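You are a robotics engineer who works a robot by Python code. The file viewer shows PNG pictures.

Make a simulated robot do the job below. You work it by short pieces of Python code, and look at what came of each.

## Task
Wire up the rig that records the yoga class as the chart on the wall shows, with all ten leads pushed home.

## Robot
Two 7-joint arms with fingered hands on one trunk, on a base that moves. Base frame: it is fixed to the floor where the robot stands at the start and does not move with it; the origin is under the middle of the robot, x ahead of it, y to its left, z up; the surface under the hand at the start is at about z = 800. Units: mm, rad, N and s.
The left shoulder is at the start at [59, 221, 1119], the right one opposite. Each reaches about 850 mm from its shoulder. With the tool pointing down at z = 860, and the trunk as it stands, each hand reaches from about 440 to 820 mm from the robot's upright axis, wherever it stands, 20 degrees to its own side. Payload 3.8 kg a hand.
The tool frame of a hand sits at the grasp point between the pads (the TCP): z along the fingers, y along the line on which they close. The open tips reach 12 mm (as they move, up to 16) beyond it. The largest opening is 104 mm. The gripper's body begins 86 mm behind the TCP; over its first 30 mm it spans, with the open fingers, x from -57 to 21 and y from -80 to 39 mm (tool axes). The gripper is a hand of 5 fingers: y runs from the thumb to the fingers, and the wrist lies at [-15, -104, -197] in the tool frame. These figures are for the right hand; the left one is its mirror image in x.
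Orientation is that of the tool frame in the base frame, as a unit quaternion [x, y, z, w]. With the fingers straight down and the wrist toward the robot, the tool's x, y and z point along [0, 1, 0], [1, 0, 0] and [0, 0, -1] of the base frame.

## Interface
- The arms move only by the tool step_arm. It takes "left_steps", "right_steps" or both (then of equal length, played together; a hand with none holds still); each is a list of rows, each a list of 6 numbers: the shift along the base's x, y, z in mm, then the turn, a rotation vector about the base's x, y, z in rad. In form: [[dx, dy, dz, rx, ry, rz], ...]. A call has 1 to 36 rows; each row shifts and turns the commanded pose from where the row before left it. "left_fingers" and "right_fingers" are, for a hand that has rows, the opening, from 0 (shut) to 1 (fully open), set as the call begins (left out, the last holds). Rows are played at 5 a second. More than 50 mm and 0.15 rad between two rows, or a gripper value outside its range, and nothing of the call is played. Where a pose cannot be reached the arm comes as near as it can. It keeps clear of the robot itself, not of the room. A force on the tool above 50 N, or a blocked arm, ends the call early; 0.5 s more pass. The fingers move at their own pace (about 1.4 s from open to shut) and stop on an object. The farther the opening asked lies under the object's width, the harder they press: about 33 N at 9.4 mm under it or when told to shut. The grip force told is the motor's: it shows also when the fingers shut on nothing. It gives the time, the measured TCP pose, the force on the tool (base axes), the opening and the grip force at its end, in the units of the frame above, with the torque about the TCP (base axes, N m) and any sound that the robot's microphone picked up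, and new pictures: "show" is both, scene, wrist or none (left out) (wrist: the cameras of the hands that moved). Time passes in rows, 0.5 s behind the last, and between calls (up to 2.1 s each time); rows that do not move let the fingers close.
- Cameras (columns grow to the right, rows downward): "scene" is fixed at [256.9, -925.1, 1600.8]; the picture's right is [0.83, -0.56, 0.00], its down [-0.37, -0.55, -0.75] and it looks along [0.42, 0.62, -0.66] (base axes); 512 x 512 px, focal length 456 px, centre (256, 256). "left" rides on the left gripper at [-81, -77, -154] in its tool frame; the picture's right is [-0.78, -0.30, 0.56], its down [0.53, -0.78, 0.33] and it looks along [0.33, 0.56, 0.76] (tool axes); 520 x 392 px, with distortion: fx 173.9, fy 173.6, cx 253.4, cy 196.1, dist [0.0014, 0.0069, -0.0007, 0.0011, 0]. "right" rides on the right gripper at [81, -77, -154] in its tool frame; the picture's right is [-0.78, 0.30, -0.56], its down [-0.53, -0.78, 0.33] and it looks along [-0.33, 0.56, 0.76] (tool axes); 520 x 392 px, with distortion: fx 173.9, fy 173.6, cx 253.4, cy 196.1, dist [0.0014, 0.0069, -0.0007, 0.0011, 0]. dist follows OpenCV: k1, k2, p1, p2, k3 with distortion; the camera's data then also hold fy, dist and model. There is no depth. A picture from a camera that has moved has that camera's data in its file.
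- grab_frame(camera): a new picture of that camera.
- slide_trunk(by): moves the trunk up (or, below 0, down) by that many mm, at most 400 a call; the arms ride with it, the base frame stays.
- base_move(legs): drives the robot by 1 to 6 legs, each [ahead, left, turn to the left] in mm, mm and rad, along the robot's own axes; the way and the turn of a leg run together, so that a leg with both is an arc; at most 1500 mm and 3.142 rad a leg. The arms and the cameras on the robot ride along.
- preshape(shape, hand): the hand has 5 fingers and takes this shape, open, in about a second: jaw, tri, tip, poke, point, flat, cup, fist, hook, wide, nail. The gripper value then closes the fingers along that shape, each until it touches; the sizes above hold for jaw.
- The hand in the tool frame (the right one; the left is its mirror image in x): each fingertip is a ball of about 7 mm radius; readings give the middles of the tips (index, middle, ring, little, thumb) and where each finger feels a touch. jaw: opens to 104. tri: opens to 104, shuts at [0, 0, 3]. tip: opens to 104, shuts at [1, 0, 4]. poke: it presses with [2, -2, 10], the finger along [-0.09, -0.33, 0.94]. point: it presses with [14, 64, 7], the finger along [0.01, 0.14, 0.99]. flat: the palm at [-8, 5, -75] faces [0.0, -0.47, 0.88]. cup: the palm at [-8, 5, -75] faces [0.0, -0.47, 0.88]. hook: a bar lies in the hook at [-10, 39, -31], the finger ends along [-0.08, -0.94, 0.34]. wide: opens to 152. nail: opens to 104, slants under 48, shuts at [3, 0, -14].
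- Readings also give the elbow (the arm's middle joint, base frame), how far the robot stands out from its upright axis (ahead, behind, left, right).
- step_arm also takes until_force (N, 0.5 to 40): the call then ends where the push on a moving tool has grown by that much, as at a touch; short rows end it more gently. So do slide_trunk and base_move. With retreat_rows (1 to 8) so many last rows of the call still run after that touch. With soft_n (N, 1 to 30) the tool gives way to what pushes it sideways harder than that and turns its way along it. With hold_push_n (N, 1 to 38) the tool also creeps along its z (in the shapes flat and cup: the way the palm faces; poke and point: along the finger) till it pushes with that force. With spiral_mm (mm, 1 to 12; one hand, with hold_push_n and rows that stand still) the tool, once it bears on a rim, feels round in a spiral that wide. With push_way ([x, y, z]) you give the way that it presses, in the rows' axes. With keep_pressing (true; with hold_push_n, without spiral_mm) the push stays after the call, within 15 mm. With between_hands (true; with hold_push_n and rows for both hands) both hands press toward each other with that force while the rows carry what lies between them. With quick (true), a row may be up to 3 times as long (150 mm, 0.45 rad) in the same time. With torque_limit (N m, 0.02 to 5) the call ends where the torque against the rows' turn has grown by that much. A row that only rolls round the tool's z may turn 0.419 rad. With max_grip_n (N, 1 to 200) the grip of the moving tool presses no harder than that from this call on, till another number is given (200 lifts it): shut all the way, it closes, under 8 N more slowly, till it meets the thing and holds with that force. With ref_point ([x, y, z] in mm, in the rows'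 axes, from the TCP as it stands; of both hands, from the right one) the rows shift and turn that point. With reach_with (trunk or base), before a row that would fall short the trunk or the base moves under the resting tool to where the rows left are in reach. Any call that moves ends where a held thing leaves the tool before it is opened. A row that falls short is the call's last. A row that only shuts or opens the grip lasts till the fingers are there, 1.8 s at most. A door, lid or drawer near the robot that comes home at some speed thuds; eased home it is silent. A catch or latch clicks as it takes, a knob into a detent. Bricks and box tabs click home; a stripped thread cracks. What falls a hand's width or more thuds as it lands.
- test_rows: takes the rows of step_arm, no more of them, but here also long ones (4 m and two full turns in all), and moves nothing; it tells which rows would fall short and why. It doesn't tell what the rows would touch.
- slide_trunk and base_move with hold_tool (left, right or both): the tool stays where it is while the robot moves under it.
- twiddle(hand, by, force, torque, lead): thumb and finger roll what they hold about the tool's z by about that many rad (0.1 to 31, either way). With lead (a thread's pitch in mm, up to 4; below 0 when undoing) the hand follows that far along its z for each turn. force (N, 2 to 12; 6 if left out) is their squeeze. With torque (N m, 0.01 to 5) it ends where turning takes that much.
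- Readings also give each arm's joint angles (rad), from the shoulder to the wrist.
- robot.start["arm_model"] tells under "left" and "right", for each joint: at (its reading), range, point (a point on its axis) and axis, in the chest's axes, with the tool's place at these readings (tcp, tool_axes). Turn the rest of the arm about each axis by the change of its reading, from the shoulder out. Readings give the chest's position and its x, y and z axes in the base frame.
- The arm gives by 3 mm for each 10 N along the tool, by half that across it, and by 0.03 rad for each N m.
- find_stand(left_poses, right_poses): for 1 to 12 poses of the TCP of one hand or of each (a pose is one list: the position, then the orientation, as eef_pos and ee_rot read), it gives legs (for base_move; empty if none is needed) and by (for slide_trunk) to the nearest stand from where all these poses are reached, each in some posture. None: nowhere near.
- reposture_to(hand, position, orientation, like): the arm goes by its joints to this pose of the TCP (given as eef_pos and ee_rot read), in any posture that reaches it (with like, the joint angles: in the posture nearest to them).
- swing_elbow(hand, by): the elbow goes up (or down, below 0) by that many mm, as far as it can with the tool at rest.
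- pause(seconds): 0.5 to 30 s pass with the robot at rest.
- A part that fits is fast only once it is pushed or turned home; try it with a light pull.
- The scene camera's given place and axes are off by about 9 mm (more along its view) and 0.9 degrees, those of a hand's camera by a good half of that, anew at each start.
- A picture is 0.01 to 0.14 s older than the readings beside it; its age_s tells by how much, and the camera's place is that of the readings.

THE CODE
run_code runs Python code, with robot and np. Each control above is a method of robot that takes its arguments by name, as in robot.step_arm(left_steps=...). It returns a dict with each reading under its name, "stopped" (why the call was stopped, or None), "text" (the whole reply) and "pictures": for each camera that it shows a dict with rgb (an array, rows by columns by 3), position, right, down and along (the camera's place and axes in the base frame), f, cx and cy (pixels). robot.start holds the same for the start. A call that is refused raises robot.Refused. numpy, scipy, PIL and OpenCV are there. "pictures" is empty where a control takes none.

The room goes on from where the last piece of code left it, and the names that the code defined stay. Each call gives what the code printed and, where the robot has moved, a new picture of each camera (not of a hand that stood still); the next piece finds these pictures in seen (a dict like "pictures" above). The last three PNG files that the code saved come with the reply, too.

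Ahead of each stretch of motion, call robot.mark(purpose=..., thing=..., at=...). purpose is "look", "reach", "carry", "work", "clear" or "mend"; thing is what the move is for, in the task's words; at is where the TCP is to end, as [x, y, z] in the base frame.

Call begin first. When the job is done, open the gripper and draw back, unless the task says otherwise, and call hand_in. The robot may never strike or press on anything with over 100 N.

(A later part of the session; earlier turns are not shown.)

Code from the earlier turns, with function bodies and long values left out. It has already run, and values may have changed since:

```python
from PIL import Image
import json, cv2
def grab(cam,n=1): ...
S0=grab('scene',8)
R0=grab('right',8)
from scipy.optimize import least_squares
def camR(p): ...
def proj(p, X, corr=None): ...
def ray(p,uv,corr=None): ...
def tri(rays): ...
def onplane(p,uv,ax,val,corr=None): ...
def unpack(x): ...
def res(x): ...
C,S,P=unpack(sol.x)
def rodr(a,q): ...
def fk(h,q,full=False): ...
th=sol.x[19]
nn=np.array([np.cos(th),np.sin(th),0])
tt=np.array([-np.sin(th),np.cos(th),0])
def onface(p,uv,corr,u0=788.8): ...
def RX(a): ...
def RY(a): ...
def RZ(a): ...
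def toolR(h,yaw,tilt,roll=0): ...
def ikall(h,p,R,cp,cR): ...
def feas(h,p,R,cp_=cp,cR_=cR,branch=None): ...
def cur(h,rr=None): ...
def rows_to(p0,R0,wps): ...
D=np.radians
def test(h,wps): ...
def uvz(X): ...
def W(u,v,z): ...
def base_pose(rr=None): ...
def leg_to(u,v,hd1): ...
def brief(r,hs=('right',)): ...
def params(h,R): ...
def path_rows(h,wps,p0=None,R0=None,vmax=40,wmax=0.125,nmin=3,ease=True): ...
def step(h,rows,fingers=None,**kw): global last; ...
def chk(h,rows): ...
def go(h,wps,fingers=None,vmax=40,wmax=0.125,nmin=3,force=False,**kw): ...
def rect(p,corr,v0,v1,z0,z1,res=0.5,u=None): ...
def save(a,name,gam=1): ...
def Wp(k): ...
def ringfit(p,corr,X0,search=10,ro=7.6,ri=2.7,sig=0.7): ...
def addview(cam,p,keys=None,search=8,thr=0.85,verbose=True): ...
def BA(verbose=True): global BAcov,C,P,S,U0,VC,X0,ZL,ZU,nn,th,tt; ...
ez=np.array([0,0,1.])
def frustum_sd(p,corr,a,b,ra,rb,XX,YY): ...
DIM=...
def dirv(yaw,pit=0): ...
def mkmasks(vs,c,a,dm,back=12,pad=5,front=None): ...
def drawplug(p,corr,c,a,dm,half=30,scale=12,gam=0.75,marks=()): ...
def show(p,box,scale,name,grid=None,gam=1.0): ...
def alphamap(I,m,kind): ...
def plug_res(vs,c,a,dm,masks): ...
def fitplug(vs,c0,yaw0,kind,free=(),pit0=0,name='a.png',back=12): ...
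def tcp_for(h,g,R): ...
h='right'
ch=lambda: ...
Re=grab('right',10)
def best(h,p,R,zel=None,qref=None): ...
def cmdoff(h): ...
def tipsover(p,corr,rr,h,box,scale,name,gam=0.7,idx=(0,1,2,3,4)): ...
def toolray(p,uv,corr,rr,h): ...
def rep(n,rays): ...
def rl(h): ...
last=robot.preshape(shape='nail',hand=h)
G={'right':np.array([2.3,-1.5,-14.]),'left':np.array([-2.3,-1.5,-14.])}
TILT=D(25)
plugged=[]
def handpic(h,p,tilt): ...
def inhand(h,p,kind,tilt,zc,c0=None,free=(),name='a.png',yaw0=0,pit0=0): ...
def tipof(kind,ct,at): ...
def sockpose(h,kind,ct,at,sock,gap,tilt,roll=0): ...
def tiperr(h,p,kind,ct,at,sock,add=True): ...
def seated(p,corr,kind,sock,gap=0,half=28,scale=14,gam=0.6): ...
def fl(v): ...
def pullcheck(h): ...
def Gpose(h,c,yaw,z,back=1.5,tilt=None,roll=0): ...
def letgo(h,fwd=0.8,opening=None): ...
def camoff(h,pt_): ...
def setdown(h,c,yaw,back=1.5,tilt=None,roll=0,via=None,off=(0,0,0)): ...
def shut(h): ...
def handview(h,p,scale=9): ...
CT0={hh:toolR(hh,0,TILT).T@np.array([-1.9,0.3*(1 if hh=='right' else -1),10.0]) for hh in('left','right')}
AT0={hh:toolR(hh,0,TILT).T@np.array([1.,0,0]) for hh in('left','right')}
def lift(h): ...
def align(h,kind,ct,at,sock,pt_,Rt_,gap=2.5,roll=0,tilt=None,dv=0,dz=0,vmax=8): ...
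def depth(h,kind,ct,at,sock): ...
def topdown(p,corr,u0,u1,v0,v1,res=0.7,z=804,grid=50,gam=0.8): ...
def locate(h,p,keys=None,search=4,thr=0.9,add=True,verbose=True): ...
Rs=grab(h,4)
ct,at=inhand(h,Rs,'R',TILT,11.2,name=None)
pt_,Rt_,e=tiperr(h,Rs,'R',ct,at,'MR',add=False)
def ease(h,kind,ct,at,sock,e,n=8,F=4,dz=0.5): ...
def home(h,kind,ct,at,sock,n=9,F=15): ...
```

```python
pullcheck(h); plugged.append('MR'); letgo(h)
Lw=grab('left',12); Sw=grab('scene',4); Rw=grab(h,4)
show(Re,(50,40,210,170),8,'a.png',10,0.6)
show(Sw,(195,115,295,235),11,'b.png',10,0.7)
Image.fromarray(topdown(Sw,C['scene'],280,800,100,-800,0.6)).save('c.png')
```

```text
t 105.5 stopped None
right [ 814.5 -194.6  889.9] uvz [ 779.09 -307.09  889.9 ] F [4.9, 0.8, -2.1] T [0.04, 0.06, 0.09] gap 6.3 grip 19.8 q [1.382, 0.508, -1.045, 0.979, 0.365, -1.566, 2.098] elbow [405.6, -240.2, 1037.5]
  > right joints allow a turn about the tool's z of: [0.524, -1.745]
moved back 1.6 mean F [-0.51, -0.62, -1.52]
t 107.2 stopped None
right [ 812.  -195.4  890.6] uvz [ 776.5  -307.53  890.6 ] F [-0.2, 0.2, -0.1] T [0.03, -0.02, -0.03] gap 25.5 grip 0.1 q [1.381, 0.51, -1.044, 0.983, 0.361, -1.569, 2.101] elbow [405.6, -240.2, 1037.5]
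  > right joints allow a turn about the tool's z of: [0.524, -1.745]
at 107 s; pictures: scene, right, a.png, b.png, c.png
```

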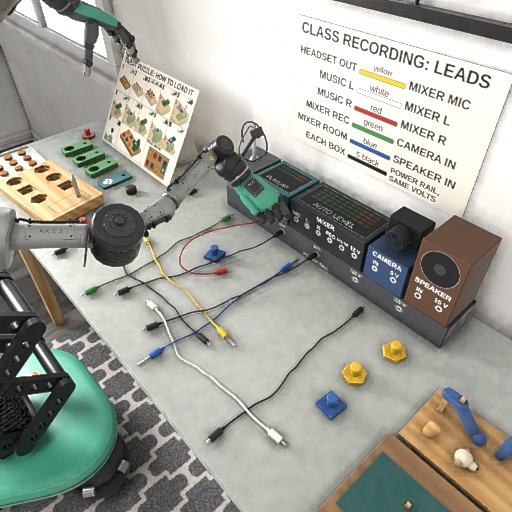

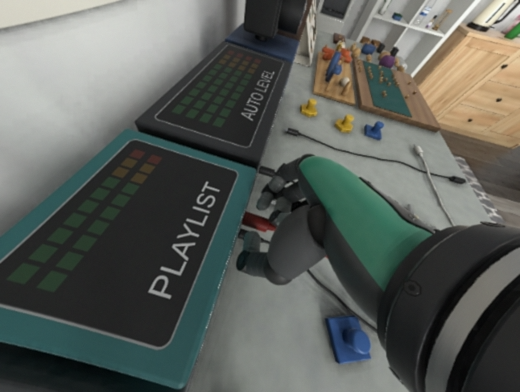

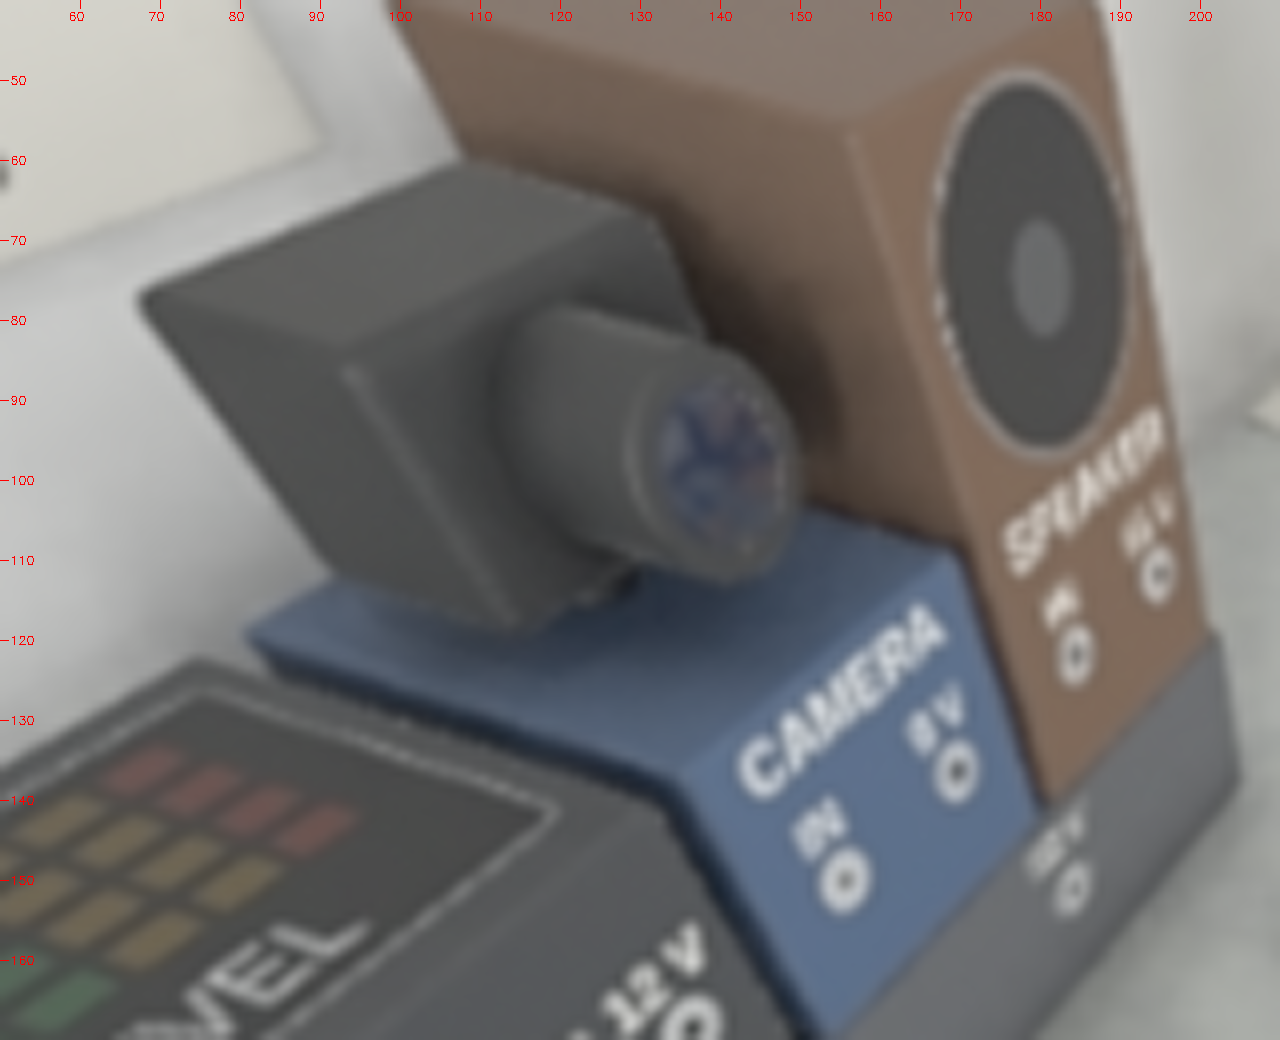

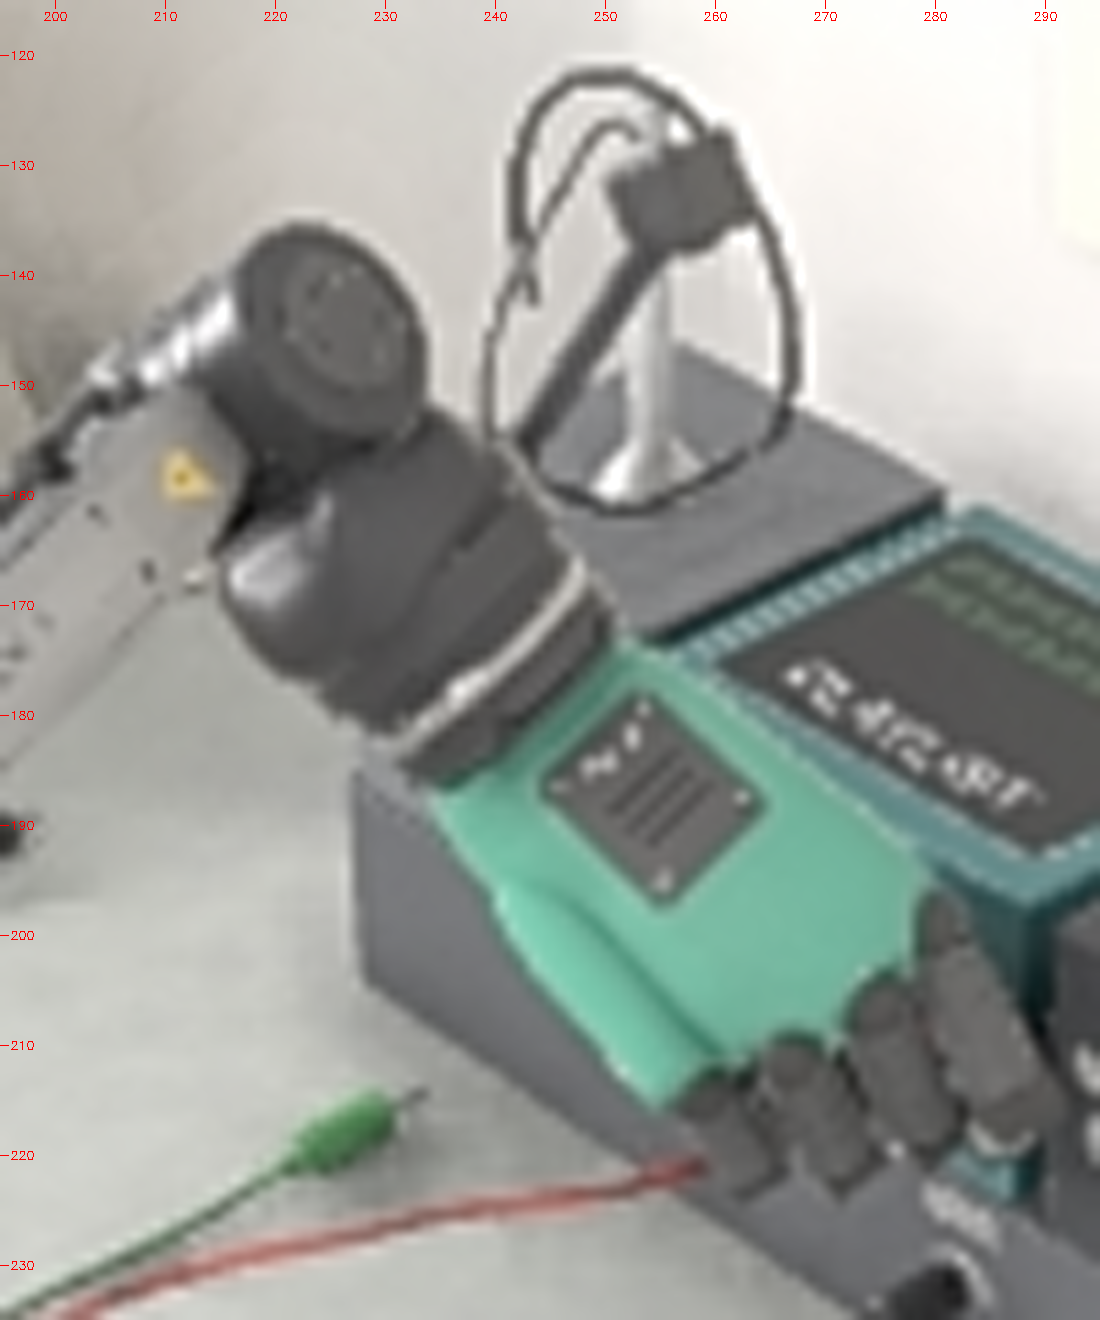

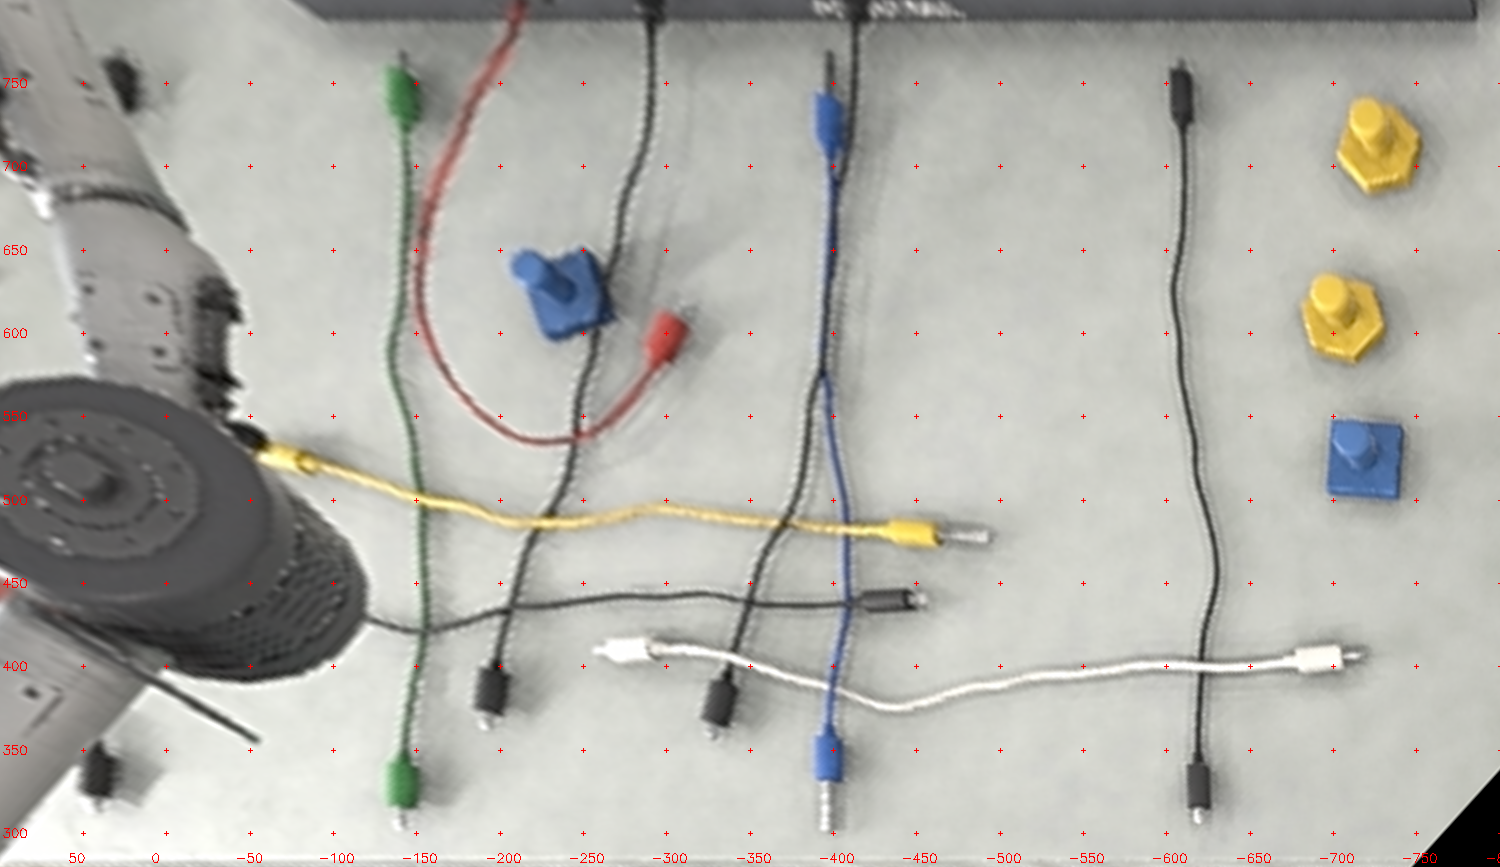

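```python
print('lens',uvz(tri([ray(Re,(139.5,98),C['right']),ray(S0,(394.2,240.5),C['scene'])])))
print('spk corner',uvz(tri([ray(Re,(156,55.5),C['right']),ray(S0,(423,239.2),C['scene'])])),'cam body corner',uvz(tri([ray(Re,(93,85),C['right']),ray(S0,(390,216),C['scene'])])))
print('mic ball',uvz(tri([ray(R0,(121.5,21.5),C['right']),ray(S0,(240,157.5),C['scene'])])))
for k in 'YB': DIM[k].update(L=25,D=13.2,pl=30)
cY,yY,_,_=fitplug([(Lw,C['left'])],W(525,-72,806.6),th+D(75),'Y',name=None)
THING='yellow lead'
def hover(h,c,yaw,back=24,z=852): return Gpose(h,c,yaw,z,back)
p0,R0_=cur(h)
pA,RA=hover(h,cY,yY)
wps=[(p0-nn*18+ez*16,R0_),(W(700,-270,935),toolR(h,th+D(12),TILT)),(W(570,-140,915),toolR(h,th+D(60),TILT)),(pA,RA)]
robot.mark(purpose='reach',thing=THING,at=fl(pA+dirv(yY)*22-ez*44))
go(h,wps)
Rw=grab(h,6); Sw=grab('scene',3)
corr,pt_,Rt_=locate(h,Rw)
cY,yY,_,_=fitplug([(Rw,corr)],cY,yY,'Y',name='a.png',back=-3)
Image.fromarray(seated(Sw,C['scene'],'R','MR',half=25,scale=14)).save('b.png')
```

```text
lens [ 799.01 -621.86  990.03]
spk corner [ 791.47 -681.1  1034.13] cam body corner [ 830.39 -583.63 1015.66]
mic ball [ 793.72 -149.41  979.77]
plug Y uvz [523.94 -74.5  806.6 ] yaw rel 77.2 pit 0.0 {'L': 25.0, 'D': 13.2, 'pl': 30.0, 'pd': 6.3} rms 0.29
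14 every row is in reach
t 110.5 stopped None
right [529.1 -21.9 838.2] uvz [520.78 -96.01 838.2 ] F [-0.9, 0.5, -0.3] T [0.01, 0.0, 0.02] gap 25.5 grip 0.0 q [0.876, 1.201, -1.07, 2.311, 0.541, -1.007, 1.6] elbow [267.9, -402.6, 1034.5]
  > right joints allow a turn about the tool's z of: [1.745, -0.698]
locate ['H5', 'HOUT'] e [ 1.4  0.  -0.  -0.   2.6  2.1] res 0.17
plug Y uvz [524.02 -73.03 806.6 ] yaw rel 75.4 pit 0.0 {'L': 25.0, 'D': 13.2, 'pl': 30.0, 'pd': 6.3} rms 0.16
at 110 s; pictures: scene, right, a.png, b.png
```

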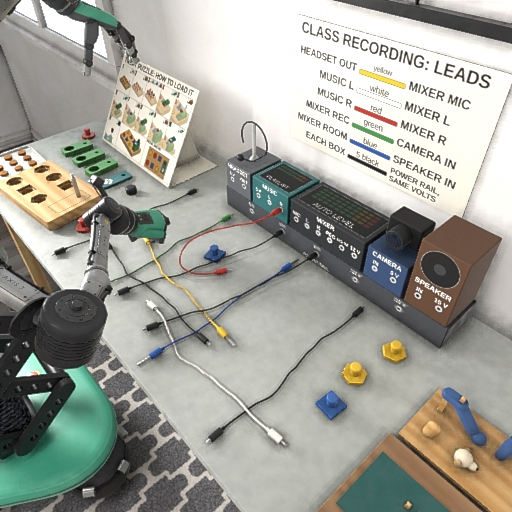

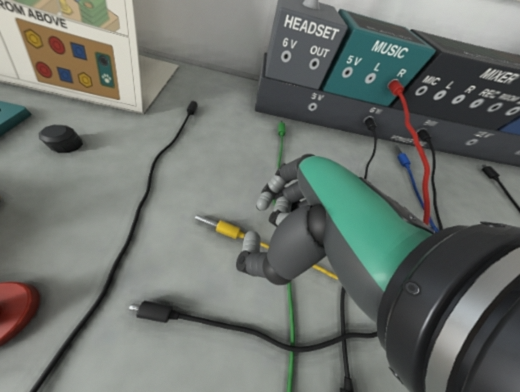

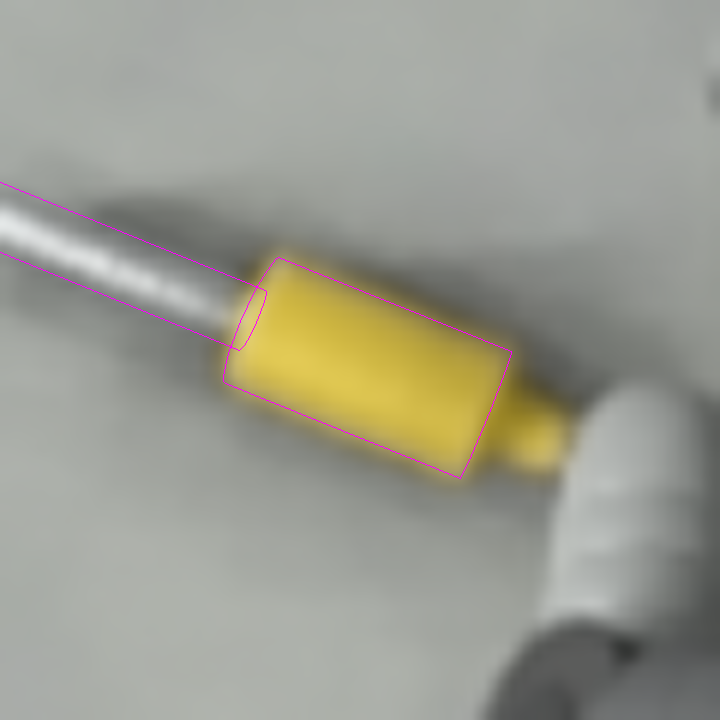

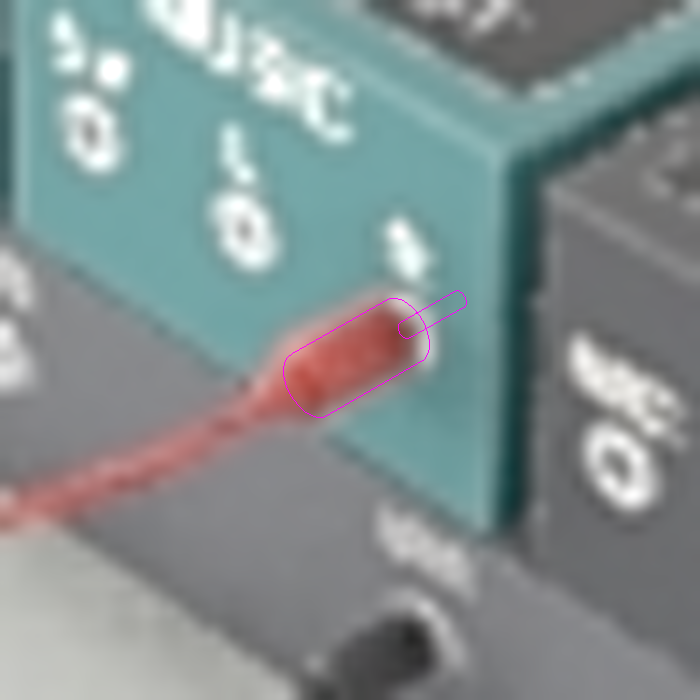

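```python
def pick(h,c,yaw,back=1.5):
    via=[Gpose(h,c,yaw,828,back+3)]
    setdown(h,c,yaw,back,via=via)
    t=last.get(h+'_touch'); 
    p0,R0_=cur(h); gz=(p0+R0_@G[h])[2]
    if gz>809.3: print('NOT DOWN',gz); Image.fromarray(handview(h,grab(h,3))).save('a.png'); return False
    shut(h); return 5<last[h+'_finger_gap']<14
def carry(h,kind,sock,via,roll=0,gap=14,vmax=34,zc=11.2):
    global ct,at,pt_,Rt_,e,Rs
    pT,RT=sockpose(h,kind,CT0[h],AT0[h],sock,gap,TILT,roll)
    robot.mark(purpose='carry',thing=THING,at=fl(pT))
    gp=lift(h)
    if not 5<gp<14: print('LOST'); return False
    p0,R0_=cur(h)
    wps=[(p,R0_ if y is None else toolR(h,th+D(y),TILT,roll*f)) for p,y,f in via]+[(pT,RT)]
    if go(h,wps,vmax=vmax,fingers=0.0,max_grip_n=10) is None: return False
    rl(h); Rs=grab(h,6)
    ct,at=inhand(h,Rs,kind,TILT,zc)
    pt_,Rt_,e=tiperr(h,Rs,kind,ct,at,sock); return True
if pick(h,cY,yY):
    carry(h,'Y','XMIC',[(W(535,-90,865),None,0),(W(600,-200,945),45,0.3),(W(680,-330,940),10,0.8)],roll=D(15),gap=12)
    show(Rs,(170,160,310,290),9,'b.png',10,0.7)
```

```text
5 every row is in reach
t 111.7 stopped None
right [531.8   4.3 798.2] uvz [527.13 -70.45 798.2 ] F [0.7, -0.4, 1.4] T [-0.01, 0.01, -0.03] gap 25.5 grip 0.0 q [0.857, 1.065, -1.148, 2.224, 0.401, -1.038, 1.686] elbow [283.1, -378.6, 998.7]
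  > right joints allow a turn about the tool's z of: [1.745, -0.873]
t 113.1 stopped None
right [530.8   4.8 794. ] uvz [526.21 -69.81 794.  ] F [-0.1, -0.4, 2.6] T [-0.02, 0.01, 0.0] gap 25.5 grip 0.1 q [0.85, 1.065, -1.15, 2.218, 0.393, -1.03, 1.688] elbow [280.6, -379.0, 997.8]
  > right joints allow a turn about the tool's z of: [1.745, -0.873]
['mean force: [0.02, -0.29, 1.76]', 'fingertips: [[1.2, 19.7, -14.4], [-9.0, -3.5, -47.1], [-25.2, -6.7, -54.7], [-36.3, -8.9, -61.8], [1.6, -20.7, -14.7]]', 'touch: [[-2.7, 20.4, -7.4], -, -, -, [-2.1, -23.0, -6.9]]']
G [523.85 -73.2  807.66]
t 114.6 stopped None
right [531.1   4.8 793.5] uvz [526.51 -69.86 793.5 ] F [0.2, -1.1, 3.6] T [-0.05, 0.0, -0.03] gap 8.7 grip 5.0 q [0.848, 1.063, -1.15, 2.217, 0.389, -1.03, 1.688] elbow [281.7, -378.8, 997.0]
  > right joints allow a turn about the tool's z of: [1.745, -0.873]
['mean force: [0.07, 0.0, 3.06]', 'fingertips: [[3.8, 10.0, -13.8], [-9.0, -4.7, -51.1], [-24.5, -7.0, -59.5], [-35.8, -8.0, -64.8], [3.4, -13.0, -15.0]]', 'touch: [[1.8, 7.2, -11.7], -, -, -, [1.7, -8.3, -12.6]]']
G [524.16 -73.27 807.15]
t 115.7 stopped None
right [532.3   4.7 812.7] uvz [527.68 -70.12 812.7 ] F [0.0, -0.2, 0.1] T [0.02, 0.03, 0.03] gap 8.8 grip 3.3 q [0.873, 1.077, -1.124, 2.253, 0.44, -1.07, 1.674] elbow [281.9, -379.9, 1003.9]
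  > right joints allow a turn about the tool's z of: [1.745, -0.698]
['fingertips: [[4.7, 11.2, -13.9], [-8.8, -4.1, -54.3], [-24.8, -5.7, -61.6], [-35.1, -6.8, -67.4], [3.4, -13.0, -15.0]]', 'touch: [[3.4, 5.5, -14.3], -, -, -, [1.8, -7.4, -14.5]]']
16 every row is in reach
t 119.4 stopped None
right [ 778.5 -253.   890.7] uvz [ 735.24 -359.85  890.7 ] F [-0.3, 0.3, -0.3] T [0.03, 0.02, 0.0] gap 7.1 grip 4.6 q [1.269, 0.803, -0.894, 1.223, 0.66, -1.501, 2.009] elbow [364.5, -316.0, 1033.0]
  > right joints allow a turn about the tool's z of: [0.698, -1.396]
['fingertips: [[3.6, 9.1, -13.6], [-9.1, -2.8, -58.3], [-24.6, -4.8, -65.0], [-36.4, -5.7, -70.0], [3.3, -12.3, -15.2]]', 'touch: [[2.7, 4.5, -13.1], -, -, -, [3.7, -8.0, -14.0]]']
in hand (level frame) [-1.36  1.   11.2 ] rel G [ 2.47 -0.5  -2.46] yaw -4.5 rms 0.24
locate ['ML', 'XMIC', 'XL', 'XR', 'XREC', 'XROOM', 'X12', 'CIN', 'C5', 'P4'] e [ 0.7  0.4 -0.6 -0.2  1.5  0.9] res 0.13
tip - socket (u,v,z) [-13.77  -3.67   0.26] axis yaw,pitch [-4.02 -1.33]
at 119 s; pictures: scene, right, a.png, b.png
```

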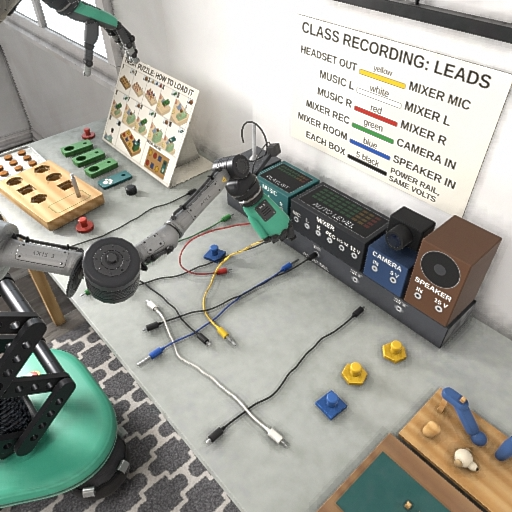

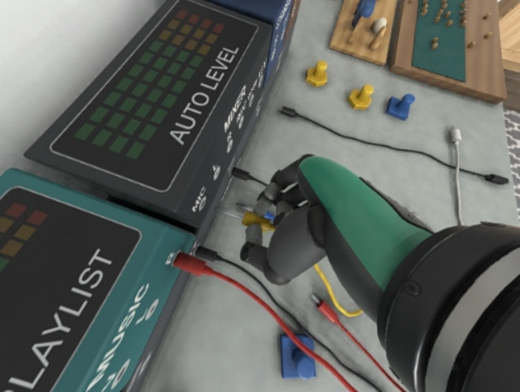

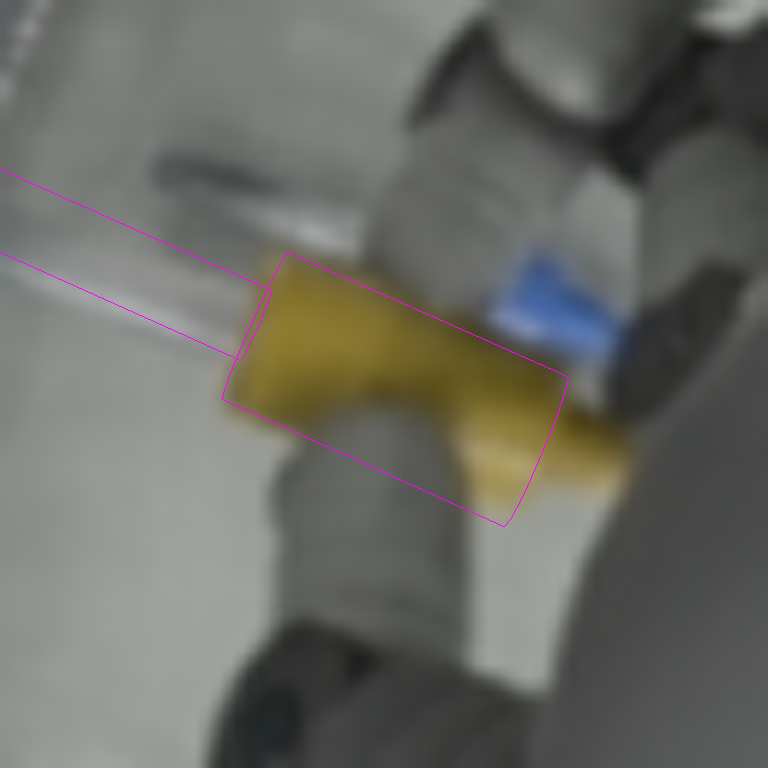

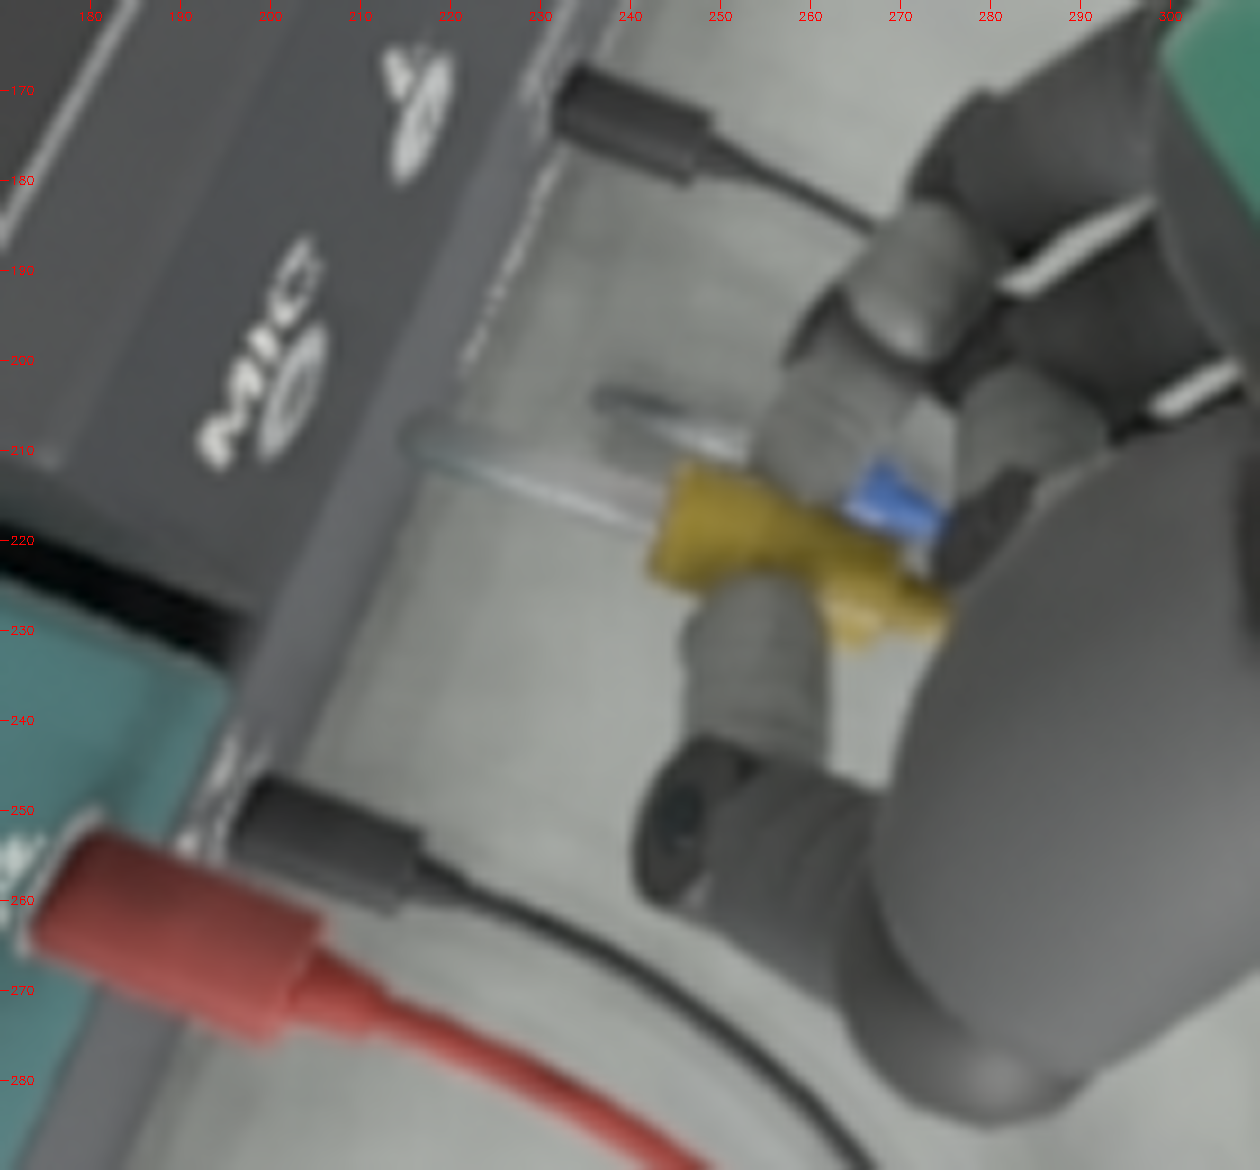

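```python
Rs=grab(h,16); Ss=grab('scene',8); Ls=grab('left',20)
corr,pt_,Rt_=locate(h,Rs,add=False)
def overlay(p,corr,kind,ct,at,pt_,Rt_,half=30,scale=14,gam=0.7,shift=15,marks=()):
    c=pt_+Rt_@ct; a=Rt_@at; dm=DIM[kind]
    q=proj(p,c+a*shift,corr)[0]; x0=int(q[0]-half); y0=int(q[1]-half*0.7)
    im=show(p,(x0,y0,x0+2*half,y0+int(1.4*half)),scale,None,5,gam)
    e1=np.cross(a,[0.1,0.2,1]); e1/=np.linalg.norm(e1); e2=np.cross(a,e1); an=np.linspace(0,2*np.pi,25)[:-1]; ring=np.outer(np.cos(an),e1)+np.outer(np.sin(an),e2); L=dm['L']
    for s0,s1,r in[(-L/2,L/2,dm['D']/2),(L/2,L/2+dm['pl'],dm['pd']/2)]:
        qq=((proj(p,np.vstack([c+a*s0+r*ring,c+a*s1+r*ring]),corr)-[x0,y0])*scale).astype(np.int32); cv2.polylines(im,[cv2.convexHull(qq)],True,(255,0,255),1)
    for X in marks:
        qq=((proj(p,X,corr)[0]-[x0,y0])*scale).astype(int); cv2.drawMarker(im,(int(qq[0]),int(qq[1])),(0,255,0),cv2.MARKER_CROSS,14,1)
    return im
Rz=dict(Rs); Rz['rgb']=np.clip((Rs['rgb']-40)*2.0,0,255)
Image.fromarray(overlay(Rz,corr,'Y',ct,at,pt_,Rt_,36,18,1.0,marks=[S['XMIC']])).save('a.png')
Image.fromarray(np.hstack([overlay(Ss,C['scene'],'Y',ct,at,pt_,Rt_,18,20),overlay(Ls,C['left'],'Y',ct,at,pt_,Rt_,18,20)])).save('b.png')
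```

```text
locate ['ML', 'XMIC', 'XL', 'XR', 'XREC', 'XROOM', 'X12', 'CIN', 'C5', 'P4'] e [ 0.7  0.4 -0.6 -0.2  1.5  0.9] res 0.16
at 119 s; pictures: a.png, b.png
```

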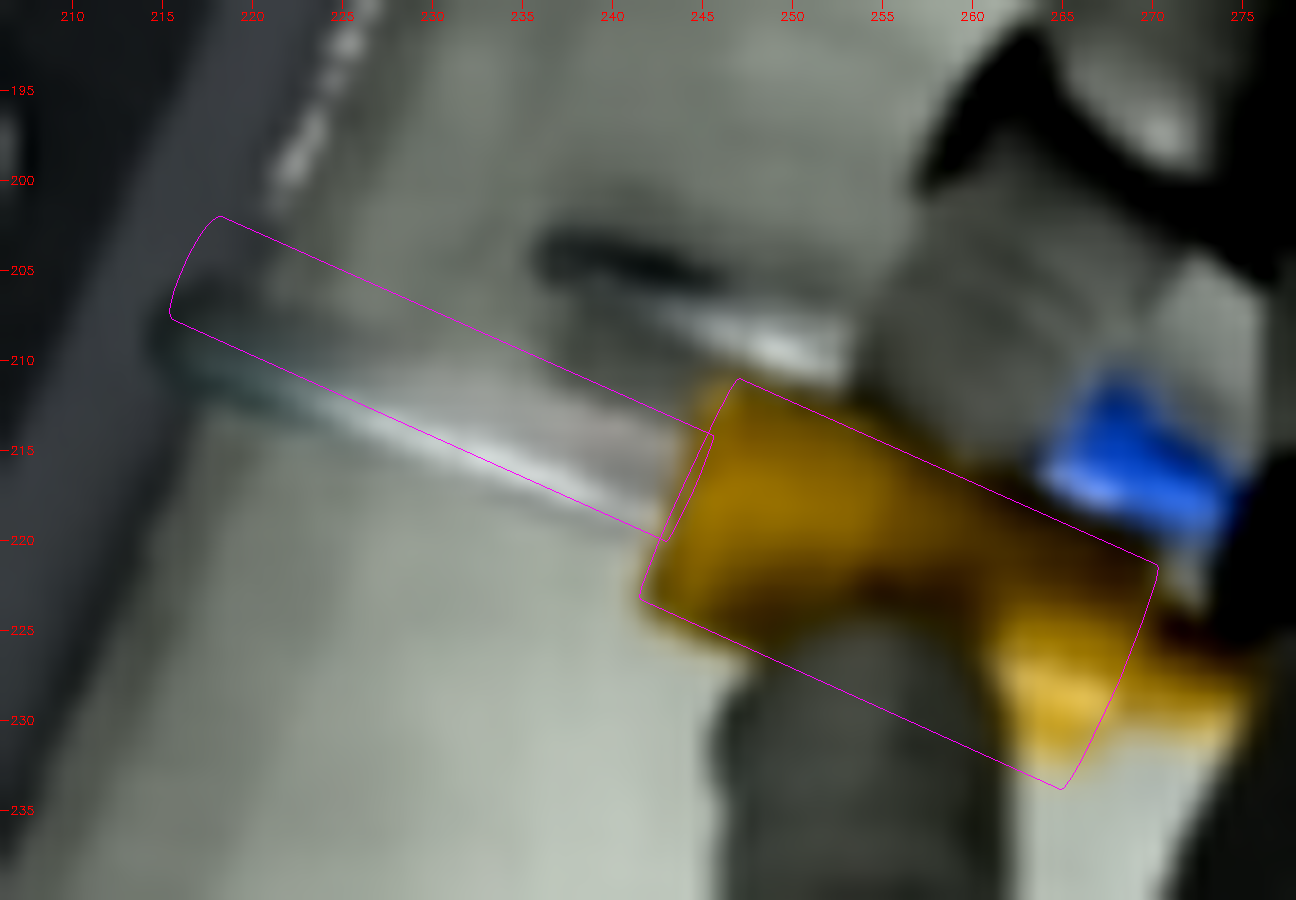

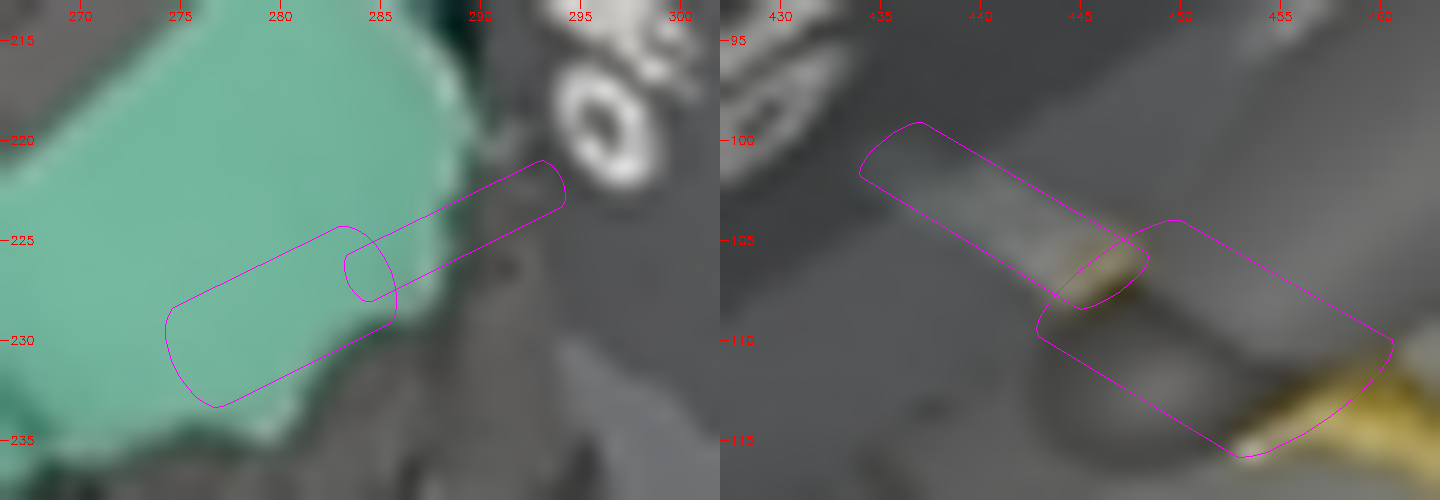

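```python
def frompins(h,p,kind,front,tip,zc,pit=0,tilt=None):
    q,Rl=handpic(h,p,TILT if tilt is None else tilt); dm=DIM[kind]
    f=onplane(q,front,2,zc+np.sin(pit)*dm['L']/2,C[h]); t=onplane(q,tip,2,zc+np.sin(pit)*(dm['L']/2+dm['pl']),C[h])
    a=(t-f)/np.linalg.norm(t-f); c=f-a*dm['L']/2
    print('pin length',np.linalg.norm(t-f).round(1),'centre',c,'yaw',np.degrees(np.arctan2(a[1],a[0])).round(1))
    return Rl.T@c,Rl.T@a
ct,at=frompins(h,Rs,'Y',(243.8,217.2),(214.3,208.0),11.2)
def locate_far(cam,p,keys):
    o={}
    for k in keys:
        f=ringfit(p,C[cam],S[k],5)
        if f is not None and f[1]>0.9: o[k]=f[0]
    ks=list(o); XS=np.array([S[k] for k in ks]); UV=np.array([o[k] for k in ks])
    s_=least_squares(lambda e:np.r_[((proj(p,XS,C[cam]+e)-UV)/0.15).ravel(),e/[1,1,1,.003,.003,.003]],np.zeros(6),x_scale=[1,1,1,.003,.003,.003],loss='soft_l1'); print(ks,s_.x*[1,1,1,1e3,1e3,1e3]); return C[cam]+s_.x
cl=locate_far('left',Ls,['H5','HOUT','M5','ML','XMIC','XL','XR','P1'])
Lz=dict(Ls); Lz['rgb']=np.clip((Ls['rgb']-25)*3.0,0,255)
ims=[]
for pit in (0,-4):
    c_,a_=frompins(h,Rs,'Y',(243.8,217.2),(214.3,208.0),11.2,D(pit)); ims.append(overlay(Lz,cl,'Y',c_,a_,pt_,Rt_,18,20,1.0,marks=[S['XMIC']]))
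Image.fromarray(np.vstack(ims)).save('b.png')
```

```text
pin length 30.4 centre [-0.91 -0.38 11.2 ] yaw 3.0
['H5', 'M5', 'ML', 'XMIC', 'XL', 'XR'] [ 0.07 -0.26  0.21  0.97 -1.45  1.67]
pin length 30.4 centre [-0.91 -0.38 11.2 ] yaw 3.0
pin length 31.1 centre [-0.87 -0.39 11.17] yaw 1.1
at 119 s; pictures: b.png
```

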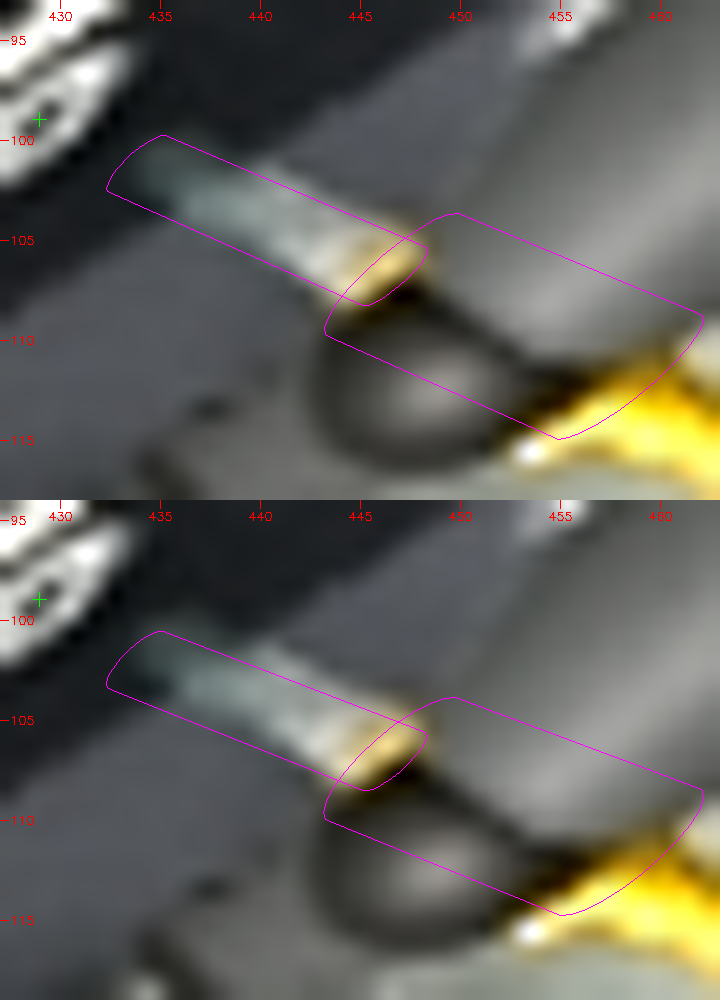

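```python
ct,at=frompins(h,Rs,'Y',(243.8,217.2),(214.3,208.0),11.2)
ROLL=D(15)
pT,RT=align(h,'Y',ct,at,'XMIC',pt_,Rt_,roll=ROLL,gap=3)
Rs=grab(h,6); pt_,Rt_,e=tiperr(h,Rs,'Y',ct,at,'XMIC',add=False); depth(h,'Y',ct,at,'XMIC')
corr,pt_,Rt_=locate(h,Rs,add=False,verbose=False)
def boost(p,lo=40,g=2.0): q=dict(p); q['rgb']=np.clip((p['rgb']-lo)*g,0,255); return q
Image.fromarray(overlay(boost(Rs),corr,'Y',ct,at,pt_,Rt_,36,16,1.0,marks=[S['XMIC']])).save('a.png')
```

```text
pin length 30.4 centre [-0.91 -0.38 11.2 ] yaw 3.0
t 120.5 stopped None
right [ 790.6 -250.1  888.5] uvz [ 747.63 -358.68  888.5 ] F [0.2, -0.1, 0.2] T [-0.01, -0.01, -0.01] gap 7.3 grip 4.8 q [1.304, 0.74, -0.906, 1.138, 0.625, -1.518, 2.04] elbow [379.3, -302.1, 1034.1]
  > right joints allow a turn about the tool's z of: [0.698, -1.571]
locate ['ML', 'XMIC', 'XL', 'XR', 'XREC', 'XROOM', 'X12', 'C5', 'P1'] e [-0.  -0.  -1.   1.7 -0.6 -0.5] res 0.32
tip - socket (u,v,z) [-2.62 -0.03  0.37] axis yaw,pitch [-0.1   0.33]
tip by readings [-0.31  0.76 -1.45]
at 121 s; pictures: scene, right, a.png
```

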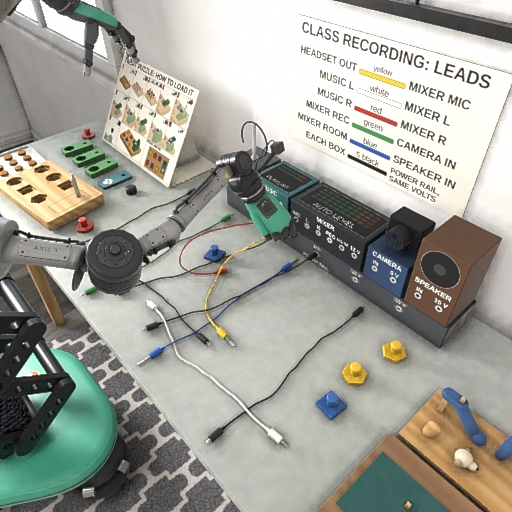

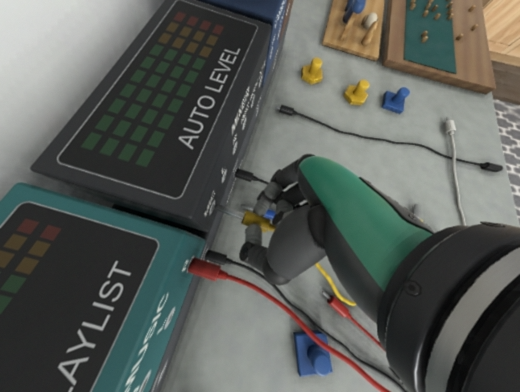

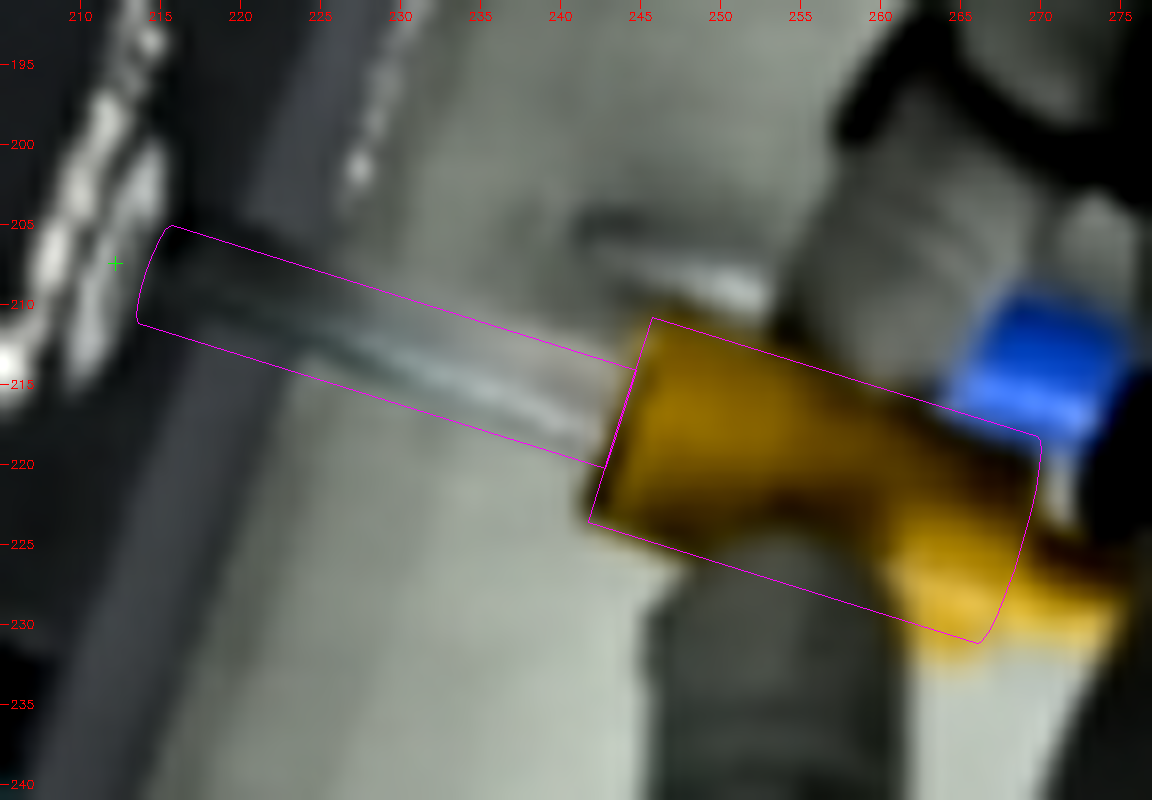

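```python
dd=ease(h,'Y',ct,at,'XMIC',e,dz=0.4)
Rs=grab(h,4); corr,pt_,Rt_=locate(h,Rs,add=False)
Image.fromarray(overlay(boost(Rs),corr,'Y',ct,at,pt_,Rt_,36,16,1.0,marks=[S['XMIC']])).save('a.png')
```

```text
t 122.8 stopped None
right [ 796.6 -248.1  889.5] uvz [ 753.85 -357.55  889.5 ] F [0.0, 0.3, 0.1] T [0.04, 0.0, 0.04] gap 7.3 grip 4.1 q [1.325, 0.707, -0.909, 1.08, 0.614, -1.504, 2.023] elbow [382.3, -296.5, 1037.1]
  > right joints allow a turn about the tool's z of: [0.524, -1.571]
['mean force: [0.09, 0.22, -0.26]', 'fingertips: [[4.5, 10.4, -13.4], [-9.4, -2.8, -56.0], [-24.6, -4.0, -63.7], [-36.4, -5.7, -70.0], [3.1, -15.2, -14.8]]', 'touch: [[3.7, 4.8, -12.3], -, -, -, [3.0, -8.8, -13.9]]']
tip by readings [ 5.89  1.89 -0.36]
locate ['ML', 'XL', 'XR', 'XREC', 'XROOM', 'X12', 'CIN'] e [ 1.3 -0.7 -0.4 -0.7  0.7 -0.3] res 0.6
at 123 s; pictures: scene, right, a.png
```

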